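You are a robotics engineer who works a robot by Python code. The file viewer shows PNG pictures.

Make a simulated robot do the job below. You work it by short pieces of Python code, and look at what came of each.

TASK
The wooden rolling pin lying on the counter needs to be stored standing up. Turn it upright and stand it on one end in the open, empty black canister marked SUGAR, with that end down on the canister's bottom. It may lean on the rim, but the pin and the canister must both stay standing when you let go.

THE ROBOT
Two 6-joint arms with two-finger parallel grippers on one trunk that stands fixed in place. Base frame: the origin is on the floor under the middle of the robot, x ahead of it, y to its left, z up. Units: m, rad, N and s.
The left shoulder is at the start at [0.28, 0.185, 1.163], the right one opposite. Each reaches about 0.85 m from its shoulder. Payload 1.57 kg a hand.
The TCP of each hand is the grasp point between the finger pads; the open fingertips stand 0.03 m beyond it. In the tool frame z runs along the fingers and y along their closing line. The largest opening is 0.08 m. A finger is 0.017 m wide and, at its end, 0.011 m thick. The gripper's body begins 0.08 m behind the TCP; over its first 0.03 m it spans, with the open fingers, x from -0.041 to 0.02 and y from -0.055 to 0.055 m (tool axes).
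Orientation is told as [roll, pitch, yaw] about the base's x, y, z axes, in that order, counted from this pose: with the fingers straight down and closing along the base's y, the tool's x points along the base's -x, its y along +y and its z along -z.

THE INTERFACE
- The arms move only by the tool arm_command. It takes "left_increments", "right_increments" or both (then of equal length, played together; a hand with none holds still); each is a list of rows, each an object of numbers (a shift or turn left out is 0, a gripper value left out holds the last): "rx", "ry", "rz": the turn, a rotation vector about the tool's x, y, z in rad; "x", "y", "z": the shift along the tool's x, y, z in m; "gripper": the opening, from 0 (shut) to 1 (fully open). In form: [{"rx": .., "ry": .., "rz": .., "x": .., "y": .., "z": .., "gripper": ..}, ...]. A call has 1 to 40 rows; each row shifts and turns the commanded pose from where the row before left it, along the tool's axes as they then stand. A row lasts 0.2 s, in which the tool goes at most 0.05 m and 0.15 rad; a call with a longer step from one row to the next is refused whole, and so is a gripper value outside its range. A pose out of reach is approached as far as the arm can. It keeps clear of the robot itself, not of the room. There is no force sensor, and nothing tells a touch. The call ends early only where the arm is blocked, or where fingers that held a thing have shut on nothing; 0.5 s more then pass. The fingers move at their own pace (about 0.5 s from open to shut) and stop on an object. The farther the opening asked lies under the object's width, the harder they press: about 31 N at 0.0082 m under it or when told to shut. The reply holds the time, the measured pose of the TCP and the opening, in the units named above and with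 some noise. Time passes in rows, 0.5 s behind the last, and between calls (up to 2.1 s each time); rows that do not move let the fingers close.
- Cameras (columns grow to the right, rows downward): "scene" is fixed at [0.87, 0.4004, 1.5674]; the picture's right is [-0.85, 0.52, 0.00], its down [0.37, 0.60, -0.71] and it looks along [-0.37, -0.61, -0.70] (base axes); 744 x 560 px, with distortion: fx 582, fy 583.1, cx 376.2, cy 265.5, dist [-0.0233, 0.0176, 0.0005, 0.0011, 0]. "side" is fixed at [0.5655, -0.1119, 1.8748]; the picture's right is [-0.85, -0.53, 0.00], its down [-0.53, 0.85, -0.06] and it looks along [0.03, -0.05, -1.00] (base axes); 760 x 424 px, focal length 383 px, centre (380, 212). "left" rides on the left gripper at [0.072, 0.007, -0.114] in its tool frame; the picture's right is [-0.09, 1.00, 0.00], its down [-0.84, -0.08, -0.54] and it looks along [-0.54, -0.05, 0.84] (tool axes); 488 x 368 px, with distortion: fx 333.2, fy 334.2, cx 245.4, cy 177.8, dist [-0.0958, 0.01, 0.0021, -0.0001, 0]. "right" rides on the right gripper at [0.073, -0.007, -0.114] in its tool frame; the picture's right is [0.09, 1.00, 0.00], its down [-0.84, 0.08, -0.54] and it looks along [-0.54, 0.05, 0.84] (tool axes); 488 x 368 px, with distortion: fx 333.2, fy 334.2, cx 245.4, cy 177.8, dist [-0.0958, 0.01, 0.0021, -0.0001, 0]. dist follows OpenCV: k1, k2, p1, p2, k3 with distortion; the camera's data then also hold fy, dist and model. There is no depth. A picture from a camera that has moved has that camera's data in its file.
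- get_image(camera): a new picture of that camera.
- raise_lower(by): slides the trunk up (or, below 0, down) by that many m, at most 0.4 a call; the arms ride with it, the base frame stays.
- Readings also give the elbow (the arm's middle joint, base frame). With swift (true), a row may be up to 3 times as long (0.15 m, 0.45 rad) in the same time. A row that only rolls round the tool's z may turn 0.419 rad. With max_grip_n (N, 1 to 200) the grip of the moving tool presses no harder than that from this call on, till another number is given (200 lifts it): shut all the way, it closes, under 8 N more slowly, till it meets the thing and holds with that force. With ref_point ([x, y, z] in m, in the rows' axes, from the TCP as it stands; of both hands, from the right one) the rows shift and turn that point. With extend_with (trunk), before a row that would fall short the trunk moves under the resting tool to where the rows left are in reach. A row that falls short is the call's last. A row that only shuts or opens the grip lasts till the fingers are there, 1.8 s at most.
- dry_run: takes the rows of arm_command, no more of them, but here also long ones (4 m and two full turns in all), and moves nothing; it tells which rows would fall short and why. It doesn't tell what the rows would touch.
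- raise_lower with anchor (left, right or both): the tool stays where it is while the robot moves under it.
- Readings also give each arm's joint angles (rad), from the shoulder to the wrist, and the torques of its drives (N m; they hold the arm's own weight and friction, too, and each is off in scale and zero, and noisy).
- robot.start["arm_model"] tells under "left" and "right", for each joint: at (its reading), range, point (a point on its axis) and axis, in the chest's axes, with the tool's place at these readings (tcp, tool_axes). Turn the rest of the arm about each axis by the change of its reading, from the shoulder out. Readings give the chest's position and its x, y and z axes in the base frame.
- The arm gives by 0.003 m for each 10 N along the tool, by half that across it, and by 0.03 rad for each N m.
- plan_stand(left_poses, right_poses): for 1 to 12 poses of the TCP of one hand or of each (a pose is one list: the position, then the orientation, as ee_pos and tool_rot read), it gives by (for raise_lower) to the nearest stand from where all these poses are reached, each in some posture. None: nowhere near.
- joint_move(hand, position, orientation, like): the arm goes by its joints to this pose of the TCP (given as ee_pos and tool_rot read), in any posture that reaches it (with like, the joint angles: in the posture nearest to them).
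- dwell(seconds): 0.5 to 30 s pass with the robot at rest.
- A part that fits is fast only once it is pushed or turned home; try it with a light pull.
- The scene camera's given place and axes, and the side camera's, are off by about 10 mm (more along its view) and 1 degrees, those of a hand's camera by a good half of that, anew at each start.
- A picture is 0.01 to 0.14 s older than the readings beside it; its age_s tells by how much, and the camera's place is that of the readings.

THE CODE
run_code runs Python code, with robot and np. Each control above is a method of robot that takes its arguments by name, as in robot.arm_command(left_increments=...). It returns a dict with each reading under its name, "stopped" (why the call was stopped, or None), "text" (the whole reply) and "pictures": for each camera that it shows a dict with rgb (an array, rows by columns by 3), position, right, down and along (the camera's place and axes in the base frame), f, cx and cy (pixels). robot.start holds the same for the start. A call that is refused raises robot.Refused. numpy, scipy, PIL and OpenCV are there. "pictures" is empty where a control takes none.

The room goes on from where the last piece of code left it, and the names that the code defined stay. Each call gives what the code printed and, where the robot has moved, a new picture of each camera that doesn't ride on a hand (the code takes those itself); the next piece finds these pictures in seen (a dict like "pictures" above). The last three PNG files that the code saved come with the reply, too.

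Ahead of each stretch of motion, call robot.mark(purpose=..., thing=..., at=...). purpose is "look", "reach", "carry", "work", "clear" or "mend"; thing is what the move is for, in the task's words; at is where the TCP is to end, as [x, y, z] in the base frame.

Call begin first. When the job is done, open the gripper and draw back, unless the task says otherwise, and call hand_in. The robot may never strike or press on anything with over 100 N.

Request:
begin()

```text
The code runs in /workdir/runs/start0.
clock: 0.0
left_ee_pos: [0.5957, 0.1295, 1.1664]
left_tool_rot: [-0.001, 0.0, 0.0]
left_opening: 0.0799
left_joint angles: [-0.175, 0.024, 0.0, 2.011, 0.0, 1.107, 0.173]
left_joint torques: [0.07, -6.9, -0.73, -5.81, 0.1, 0.07, 0.06]
left_elbow: [0.3215, 0.177, 1.4885]
right_ee_pos: [0.5047, -0.3517, 1.201]
right_tool_rot: [0.0, 0.002, 0.001]
right_opening: 0.0802
right_joint angles: [0.637, -0.127, 0.0, 2.051, 0.0, 1.218, -0.637]
right_joint torques: [0.24, -5.29, 0.22, -5.95, -0.04, 0.06, -0.02]
right_elbow: [0.2756, -0.1777, 1.4935]
trunk travel left (down, up): [-0.758, 0.232]
chest position: [0.2794, 0.0006, 1.1624]
chest axes: [[1.0, -0.0002, -0.0001], [0.0002, 1.0, 0.0], [0.0001, 0.0, 1.0]]
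at 0 s; pictures: scene, side
```

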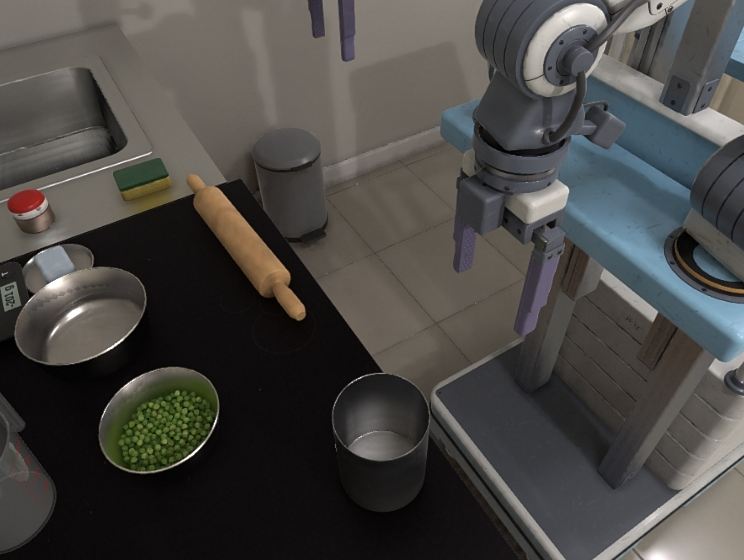

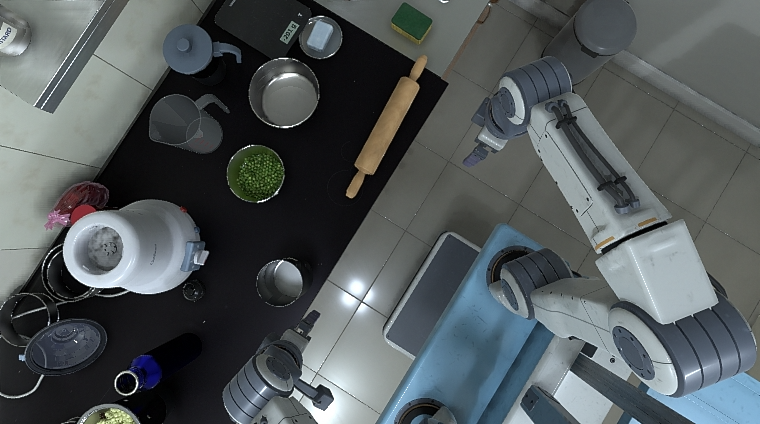

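```python
import json
from PIL import Image
st=robot.start
print(st.keys())
print(json.dumps(st['arm_model'],default=lambda o:o.tolist()))
for c,p in st['pictures'].items():
    print(c,{k:v for k,v in p.items() if k!='rgb'})
P={}
for c in ['scene','side','left','right']:
    r=robot.get_image(camera=c)
    P[c]=r['pictures'][c]
    print(c,{k:v for k,v in P[c].items() if k!='rgb'})
    im=Image.fromarray(P[c]['rgb'].astype(np.uint8))
    im.resize((im.width*2,im.height*2),Image.LANCZOS).save(c+'0.png')
print(dir(robot))
```

```text
dict_keys(['stopped', 'text', 'clock', 'left_ee_pos', 'left_tool_rot', 'left_opening', 'left_joint angles', 'left_joint torques', 'left_elbow', 'right_ee_pos', 'right_tool_rot', 'right_opening', 'right_joint angles', 'right_joint torques', 'right_elbow', 'trunk travel left (down, up)', 'chest position', 'chest axes', 'pictures', 'arm_model'])
{"left": {"at": [-0.17383, 0.02426, 0.0, 2.00992, 0.0, 1.10741, 0.17366], "range": [[-1.95477, 1.95477], [-0.31416, 2.70526], [0.0, 0.0], [0.03491, 2.56563], [-2.86234, 2.86234], [-2.00713, 2.00713], [-3.00197, 3.00197]], "point": [[-0.0001, 0.185, -0.0999], [-0.0001, 0.185, 0.0001], [0.0023, 0.1846, 0.0987], [0.0427, 0.1775, 0.3278], [0.1405, 0.1603, 0.3178], [0.315, 0.1297, 0.2293], [0.3151, 0.1297, 0.1593]], "axis": [[-0.0001, 0.0, 1.0], [0.1729, 0.9849, 0.0], [0.0, 0.0, 0.0], [0.1729, 0.9849, 0.0], [-0.8811, 0.1547, 0.4469], [0.173, 0.9849, 0.0], [-0.0001, 0.0, 1.0]], "slides": [false, false, false, false, false, false, false], "tcp": [0.3151, 0.1297, 0.0043], "tool_axes": [[-1.0, 0.0002, -0.0001], [0.0002, 1.0, 0.0], [0.0001, 0.0, -1.0]]}, "right": {"at": [0.63722, -0.12723, 0.0, 2.05076, -0.00017, 1.21807, -0.63705], "range": [[-1.95477, 1.95477], [-0.31416, 2.70526], [0.0, 0.0], [0.03491, 2.56563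], [-2.86234, 2.86234], [-2.00713, 2.00713], [-3.00197, 3.00197]], "point": [[-0.0001, -0.185, -0.0999], [-0.0001, -0.185, 0.0001], [-0.0101, -0.1775, 0.0979], [-0.0053, -0.1811, 0.3306], [0.0749, -0.2405, 0.3317], [0.2243, -0.3511, 0.2632], [0.2243, -0.3511, 0.1932]], "axis": [[0.0001, 0.0, -1.0], [0.595, 0.8038, 0.0], [0.0, 0.0, 0.0], [0.595, 0.8038, 0.0], [0.7543, -0.5583, -0.3455], [0.5949, 0.8038, -0.0001], [0.0, -0.0001, -1.0]], "slides": [false, false, false, false, false, false, false], "tcp": [0.2243, -0.3511, 0.0382], "tool_axes": [[-1.0, 0.0001, 0.0], [0.0001, 1.0, -0.0001], [0.0, -0.0001, -1.0]]}}
scene {'position': array([0.87  , 0.4004, 1.5674]), 'right': array([-0.8547,  0.5192,  0.    ]), 'down': array([ 0.3658,  0.6022, -0.7096]), 'along': array([-0.3684, -0.6065, -0.7046]), 'f': 582.0, 'cx': 376.2, 'cy': 265.5, 'fy': 583.1, 'dist': array([-0.0233,  0.0176,  0.0005,  0.0011,  0.    ]), 'model': 'radial', 'age_s': 0.09}
right {'position': array([ 0.4324, -0.3573,  1.3157]), 'right': array([-9.200e-02,  9.958e-01, -4.000e-04]), 'down': array([0.8373, 0.0776, 0.5412]), 'along': array([ 0.5389,  0.0495, -0.8409]), 'f': 333.2, 'cx': 245.4, 'cy': 177.8, 'fy': 334.2, 'dist': array([-0.0958,  0.01  ,  0.0021, -0.0001,  0.    ]), 'model': 'radial', 'age_s': 0.083}
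left {'position': array([0.522 , 0.137 , 1.2802]), 'right': array([ 9.270e-02,  9.957e-01, -2.000e-04]), 'down': array([ 0.8378, -0.0779,  0.5405]), 'along': array([ 0.5382, -0.0503, -0.8414]), 'f': 333.2, 'cx': 245.4, 'cy': 177.8, 'fy': 334.2, 'dist': array([-0.0958,  0.01  ,  0.0021, -0.0001,  0.    ]), 'model': 'radial', 'age_s': 0.094}
side {'position': array([ 0.5655, -0.1119,  1.8748]), 'right': array([-0.8468, -0.532 ,  0.    ]), 'down': array([-0.531 ,  0.8452, -0.0598]), 'along': array([ 0.0318, -0.0506, -0.9982]), 'f': 383.4, 'cx': 380.0, 'cy': 212.0, 'age_s': 0.092}
scene {'position': array([0.87  , 0.4004, 1.5674]), 'right': array([-0.8547,  0.5192,  0.    ]), 'down': array([ 0.3658,  0.6022, -0.7096]), 'along': array([-0.3684, -0.6065, -0.7046]), 'f': 582.0, 'cx': 376.2, 'cy': 265.5, 'fy': 583.1, 'dist': array([-0.0233,  0.0176,  0.0005,  0.0011,  0.    ]), 'model': 'radial', 'age_s': 0.09}
side {'position': array([ 0.5655, -0.1119,  1.8748]), 'right': array([-0.8468, -0.532 ,  0.    ]), 'down': array([-0.531 ,  0.8452, -0.0598]), 'along': array([ 0.0318, -0.0506, -0.9982]), 'f': 383.4, 'cx': 380.0, 'cy': 212.0, 'age_s': 0.092}
left {'position': array([0.522 , 0.137 , 1.2802]), 'right': array([ 9.270e-02,  9.957e-01, -2.000e-04]), 'down': array([ 0.8378, -0.0779,  0.5405]), 'along': array([ 0.5382, -0.0503, -0.8414]), 'f': 333.2, 'cx': 245.4, 'cy': 177.8, 'fy': 334.2, 'dist': array([-0.0958,  0.01  ,  0.0021, -0.0001,  0.    ]), 'model': 'radial', 'age_s': 0.094}
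right {'position': array([ 0.4324, -0.3573,  1.3157]), 'right': array([-9.200e-02,  9.958e-01, -4.000e-04]), 'down': array([0.8373, 0.0776, 0.5412]), 'along': array([ 0.5389,  0.0495, -0.8409]), 'f': 333.2, 'cx': 245.4, 'cy': 177.8, 'fy': 334.2, 'dist': array([-0.0958,  0.01  ,  0.0021, -0.0001,  0.    ]), 'model': 'radial', 'age_s': 0.083}
['Refused', '__class__', '__delattr__', '__dict__', '__dir__', '__doc__', '__eq__', '__firstlineno__', '__format__', '__ge__', '__getattr__', '__getattribute__', '__getstate__', '__gt__', '__hash__', '__init__', '__init_subclass__', '__le__', '__lt__', '__module__', '__ne__', '__new__', '__reduce__', '__reduce_ex__', '__repr__', '__setattr__', '__sizeof__', '__static_attributes__', '__str__', '__subclasshook__', '__weakref__', '_answer', '_n', 'start']
at 0 s; pictures: side0.png, left0.png, right0.png
```

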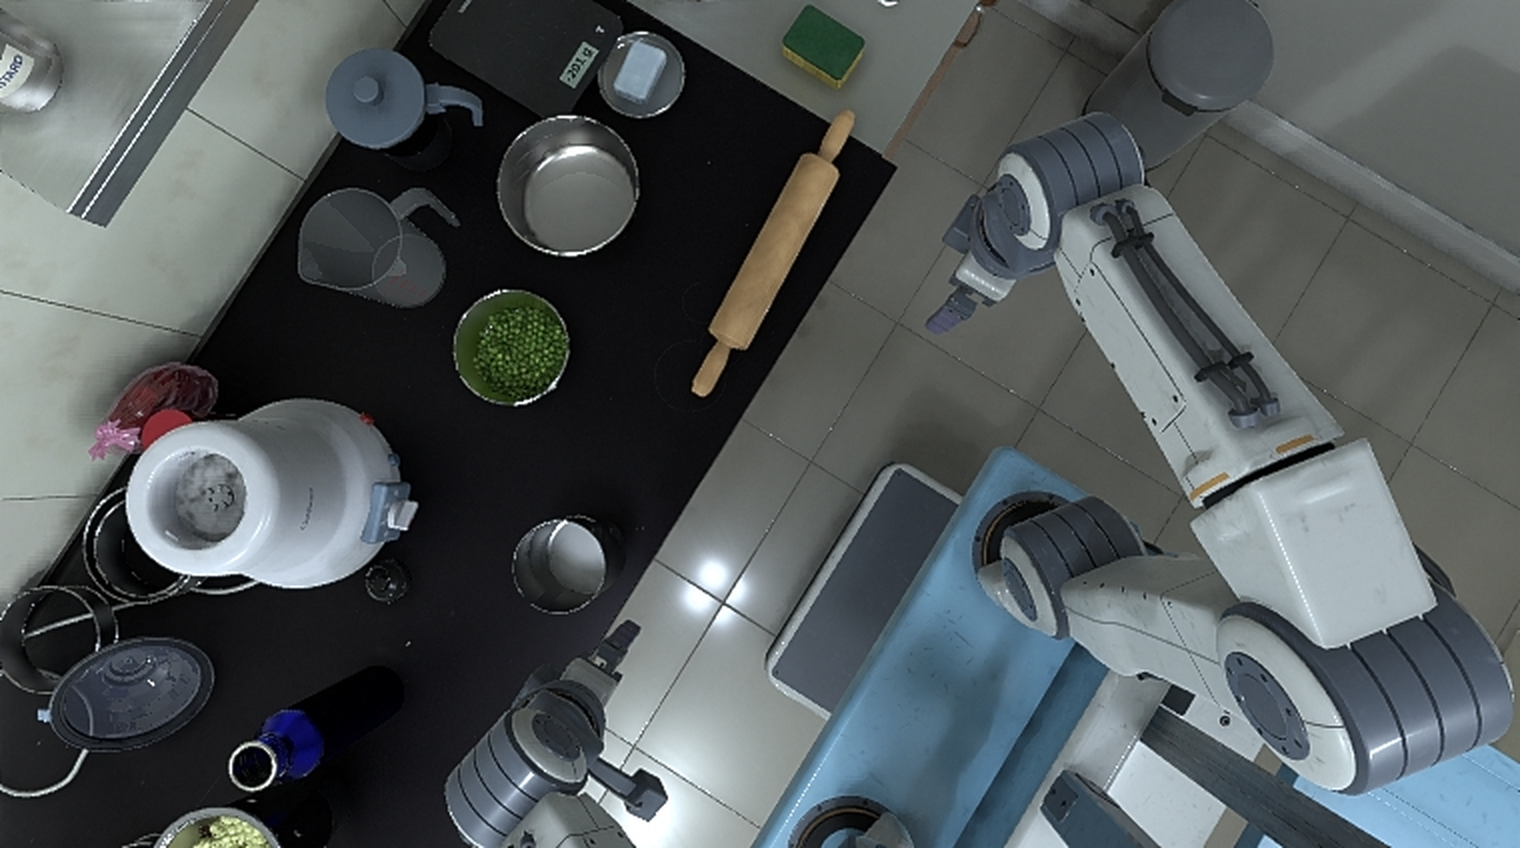

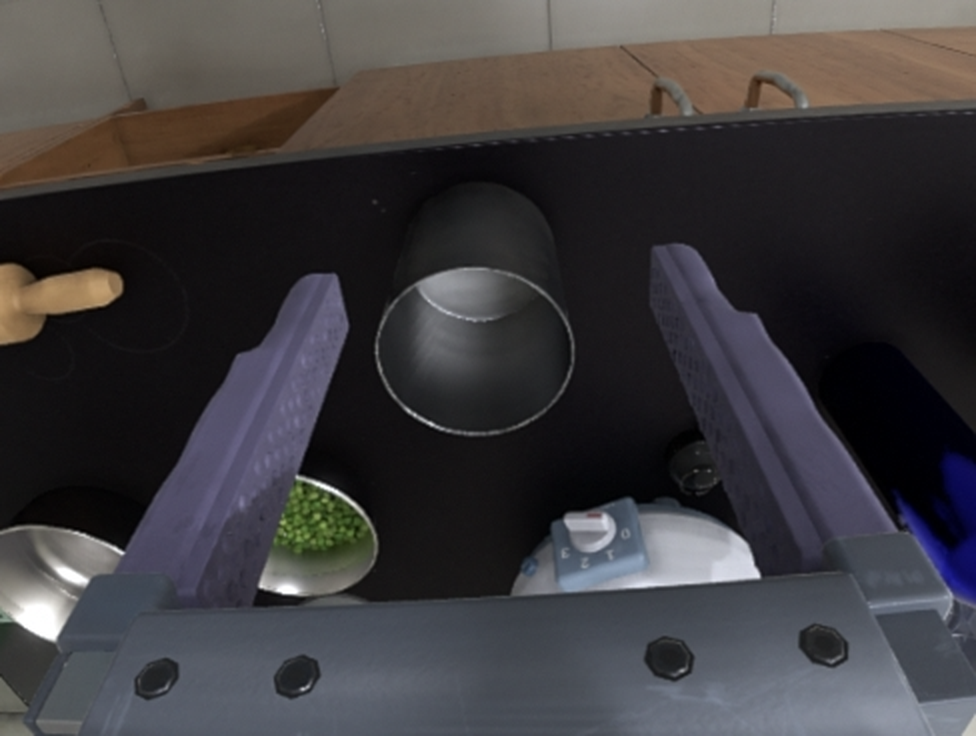

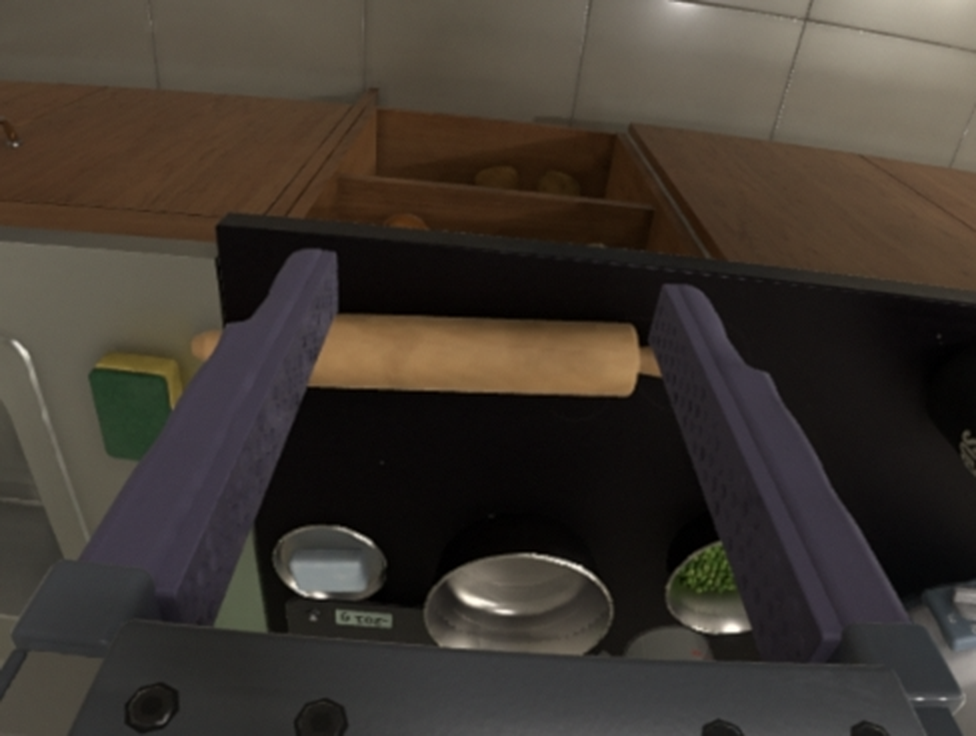

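```python
import cv2
from scipy.spatial.transform import Rotation as Rot
from scipy.optimize import least_squares
def crop(p,x0,y0,x1,y1,s,name,gam=1.0):
    a=p['rgb'][y0:y1,x0:x1].astype(float)/255
    a=(a**gam*255).astype(np.uint8)
    im=Image.fromarray(a).resize(((x1-x0)*s,(y1-y0)*s),Image.BICUBIC)
    im.save(name); return im
def K(p): return np.array([[p['f'],0,p['cx']],[0,p.get('fy',p['f']),p['cy']],[0,0,1.]])
def D(p): return np.array(p.get('dist',np.zeros(5)),float)
def Rc(p): return np.array([p['right'],p['down'],p['along']])
def ray(p,u,v):
    n=cv2.undistortPoints(np.array([[[u,v]]],float),K(p),D(p))[0,0]
    d=Rc(p).T@np.array([n[0],n[1],1]); return np.array(p['position']),d/np.linalg.norm(d)
def proj(p,X):
    X=np.atleast_2d(X).astype(float)
    Xc=(X-p['position'])@Rc(p).T
    uv,_=cv2.projectPoints(Xc,np.zeros(3),np.zeros(3),K(p),D(p)); return uv[:,0]
def atz(p,u,v,z):
    o,d=ray(p,u,v); return o+d*(z-o[2])/d[2]
def tri(obs):
    A=np.zeros((3,3));b=np.zeros(3)
    for p,u,v in obs:
        o,d=ray(p,u,v);M=np.eye(3)-np.outer(d,d);A+=M;b+=M@o
    X=np.linalg.solve(A,b)
    return X,[np.round(proj(p,X)[0]-[u,v],1) for p,u,v in obs]
crop(P['scene'],310,360,450,530,6,'a.png',0.6)
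crop(P['scene'],170,160,330,330,6,'b.png',0.8)
crop(P['right'],400,130,488,280,6,'c.png',0.5)
```

```text
at 0 s; pictures: a.png, b.png, c.png
```

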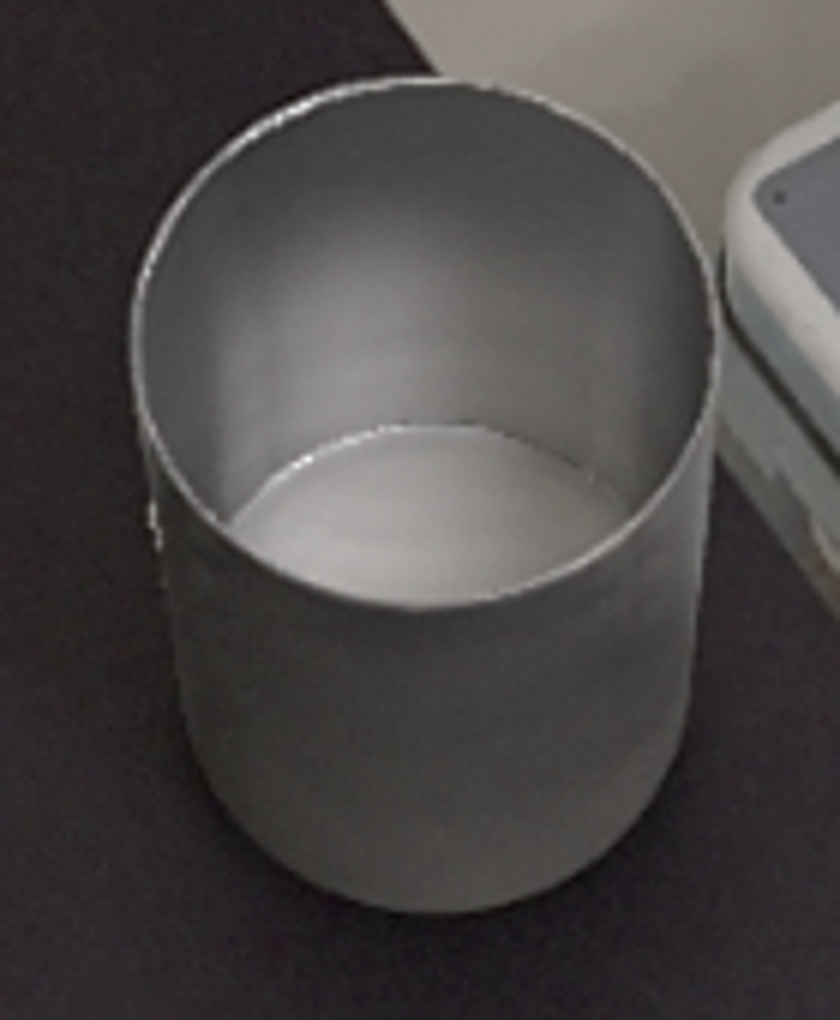

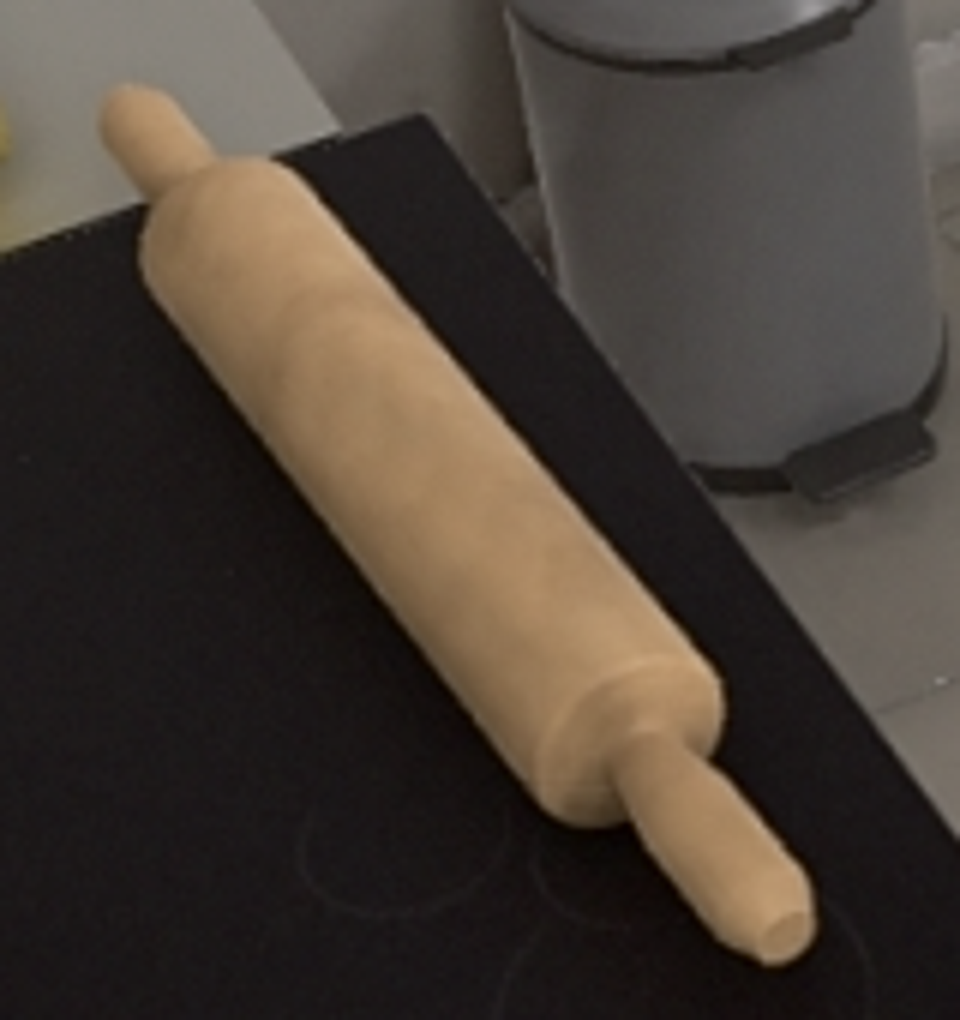

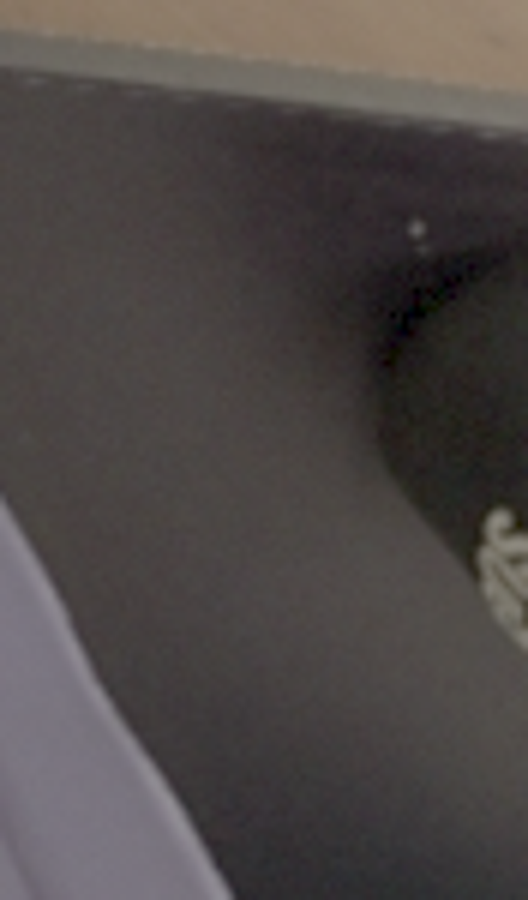

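```python
S,Sd,L,Rr=P['scene'],P['side'],P['left'],P['right']
def c2(x0,y0,s,u,v): return x0+(u+.5)/s-.5, y0+(v+.5)/s-.5
print('near tip',tri([(S,*c2(170,160,6,787,937)),(Sd,*c2(0,0,2,700,393)),(L,*c2(0,0,2,118,285))]))
print('far tip',tri([(S,*c2(170,160,6,125,105)),(Sd,*c2(0,0,2,849,113)),(Rr,*c2(0,0,2,193,347))]))
print('corner',tri([(S,*c2(170,160,6,423,113)),(Sd,*c2(0,0,2,896,168)),(Rr,*c2(0,0,2,219,224))]))
print('rim c',tri([(S,*c2(310,360,6,426,335)),(Sd,*c2(0,0,2,560,565)),(L,*c2(0,0,2,475,345))]))
crop(Sd,240,240,340,350,8,'a.png',0.6)
crop(Sd,330,40,460,210,6,'b.png',0.8)
crop(L,170,80,310,230,6,'c.png',0.6)
```

```text
near tip (array([ 0.68276782, -0.14317662,  0.89363836]), [array([-5.9,  4.6]), array([-1.9,  4.1]), array([-12.3,  -3.8])])
far tip (array([ 0.70828408, -0.55735203,  0.90813098]), [array([-2.6,  0.1]), array([0.6, 3.3]), array([-3. ,  1.2])])
corner (array([ 0.61998631, -0.5364986 ,  0.88441846]), [array([-2.6, -0. ]), array([0.4, 3.7]), array([-4. ,  1.3])])
rim c (array([0.69592953, 0.10819648, 0.99439075]), [array([-7. ,  0.8]), array([0.2, 4.3]), array([-4.3, -0.9])])
at 0 s; pictures: a.png, b.png, c.png
```

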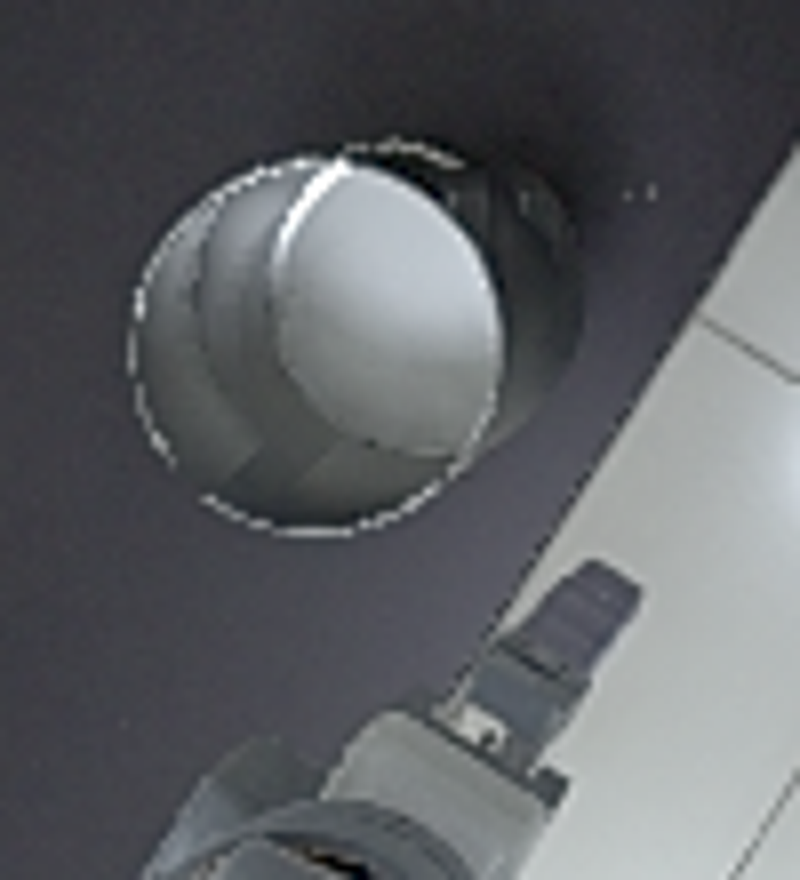

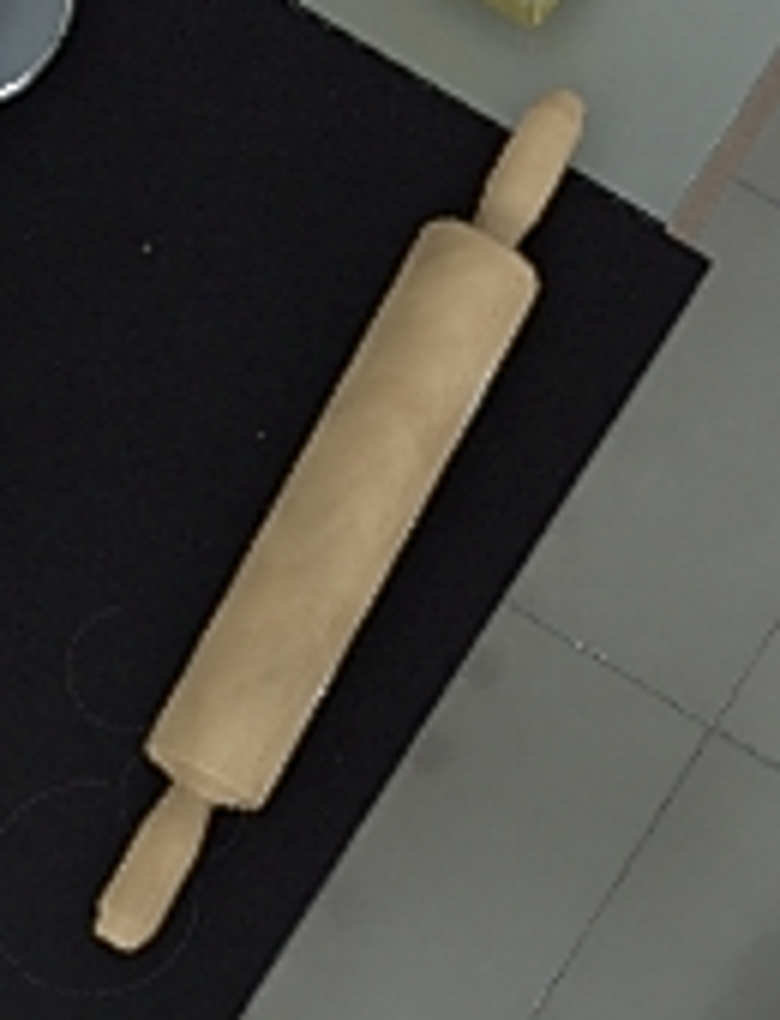

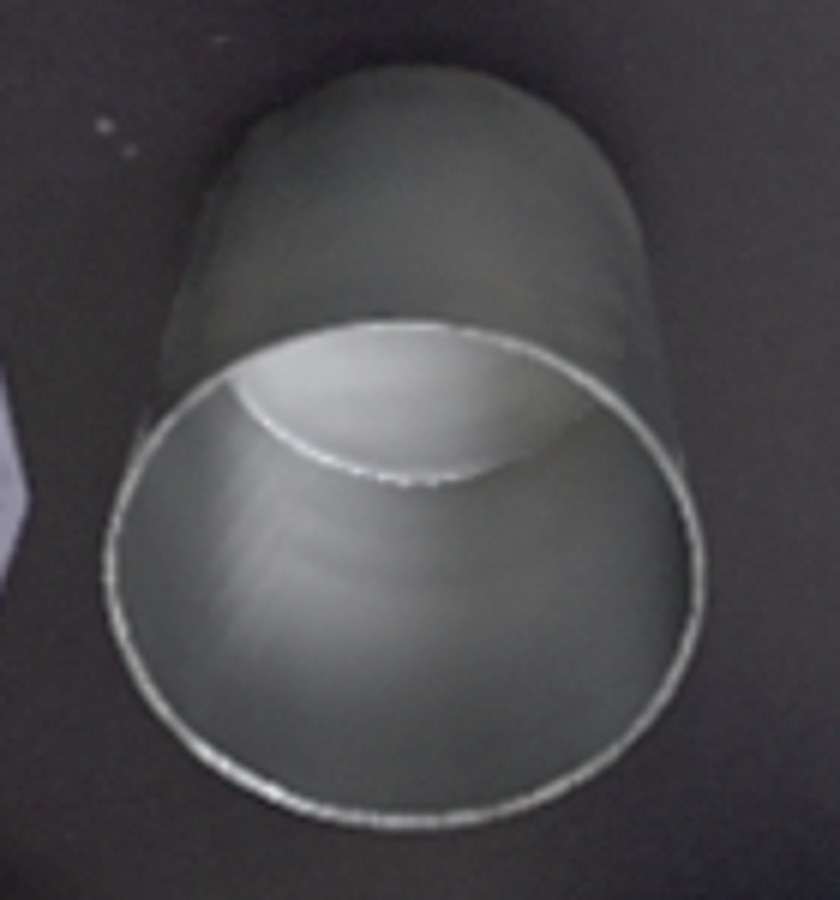

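```python
crop(S,430,190,590,350,6,'a.png',0.8)
crop(S,290,0,380,80,10,'b.png',0.8)
crop(Sd,450,90,530,180,10,'c.png',0.8)
def toolR(rpy): return Rot.from_euler('xyz',rpy).as_matrix()@np.diag([-1.,1,-1])
for h in ['left','right']:
    p=np.array(st[h+'_ee_pos']);R=toolR(st[h+'_tool_rot'])
    for sy in [-1,1]:
        X=p+R@[0,sy*0.0455,0.03]
        print(h,sy,X,proj(S,X),proj(Sd,X),proj(P[h],p+R@[0,sy*0.04,0.03])*2)
```

```text
left -1 [0.5957     0.08397002 1.13644551] [[444.64083693 280.07786105]] [[311.66059198 313.98379386]] [[326.4797659  305.78593862]]
left 1 [0.5957     0.17496998 1.13635452] [[502.32306819 340.59692636]] [[285.58176969 355.37757009]] [[653.7438733  278.43291162]]
right -1 [ 0.5046855  -0.39720004  1.17100006] [[310.48599031  50.25165784]] [[488.99674843 122.58596994]] [[320.94436475 270.38053856]]
right 1 [ 0.5045945  -0.30620008  1.17100006] [[338.69319557  73.7478324 ]] [[463.61851391 163.54024335]] [[648.63069526 297.29926925]]
at 0 s; pictures: a.png, b.png, c.png
```

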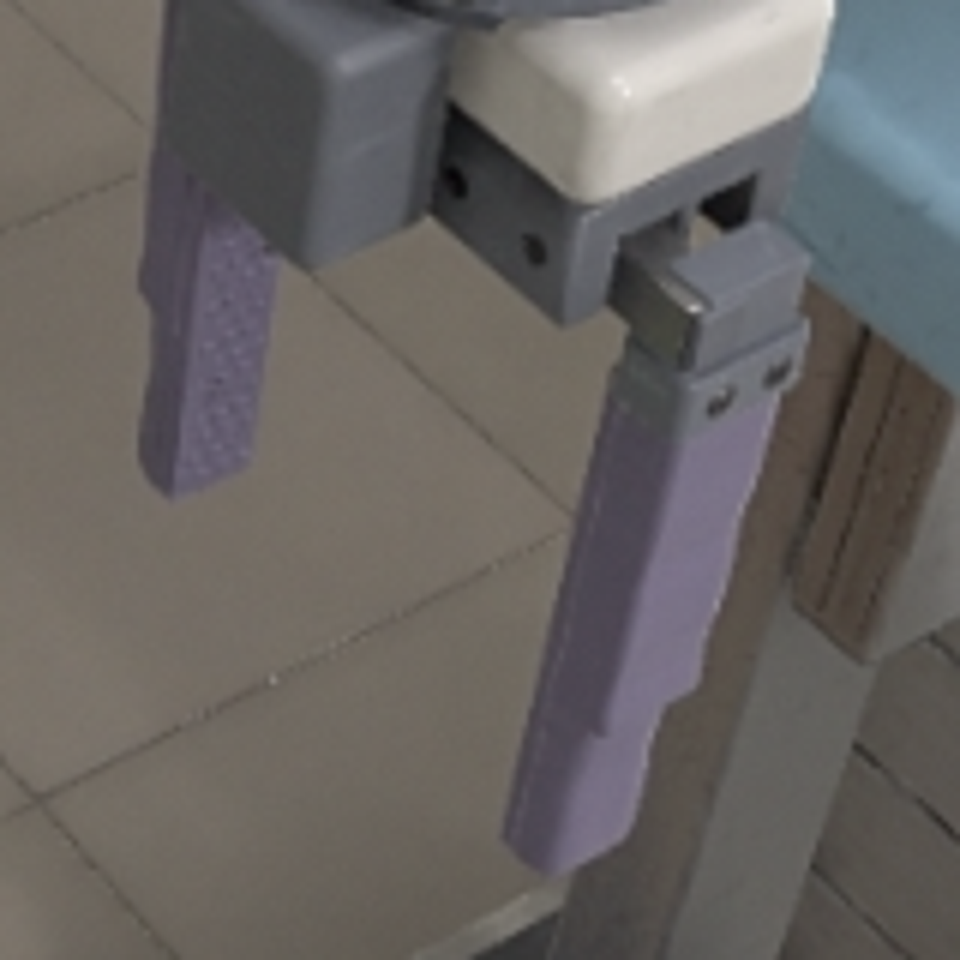

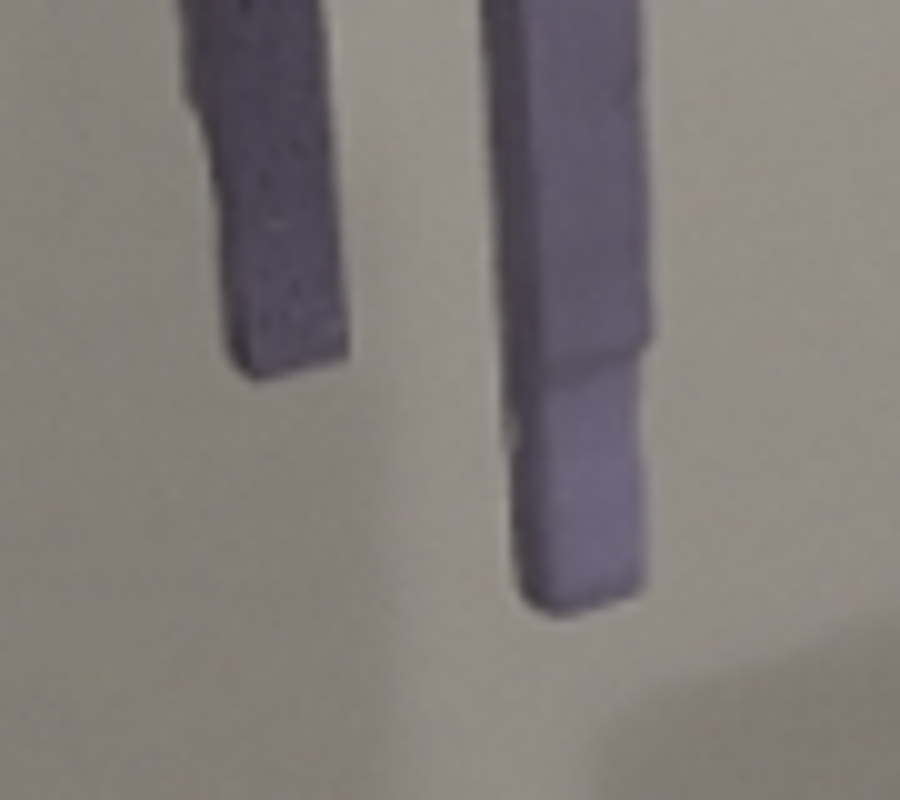

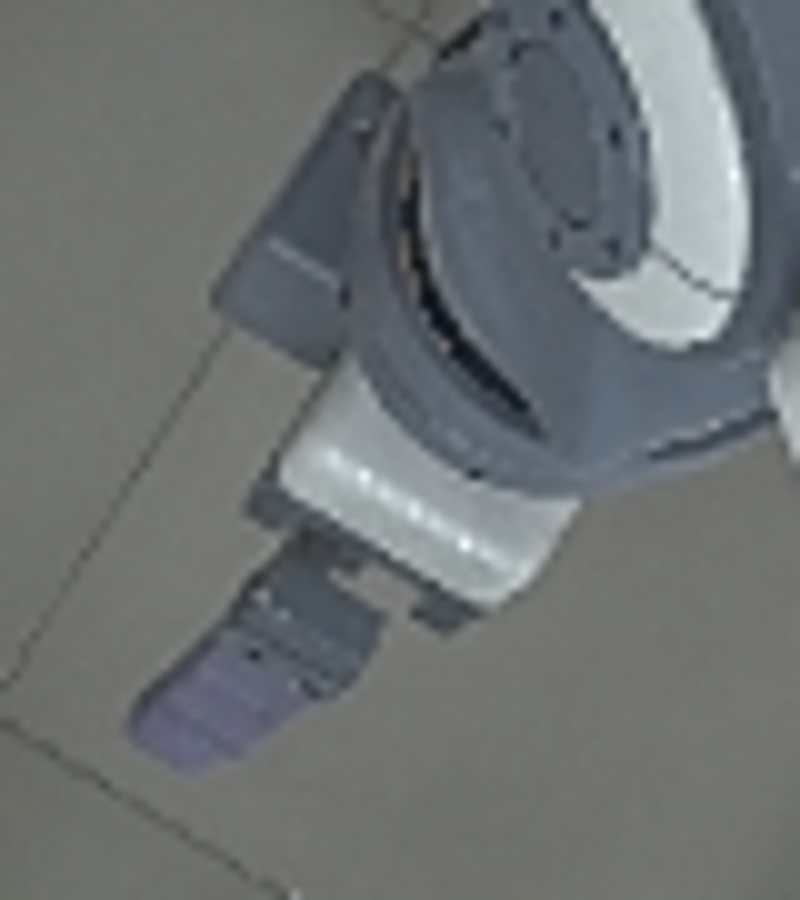

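```python
crop(Rr,80,90,240,250,6,'a.png',0.7)
crop(Rr,240,110,400,270,6,'b.png',0.7)
crop(L,0,90,400,310,4,'c.png',0.7)
```

```text
at 0 s; pictures: a.png, b.png, c.png
```

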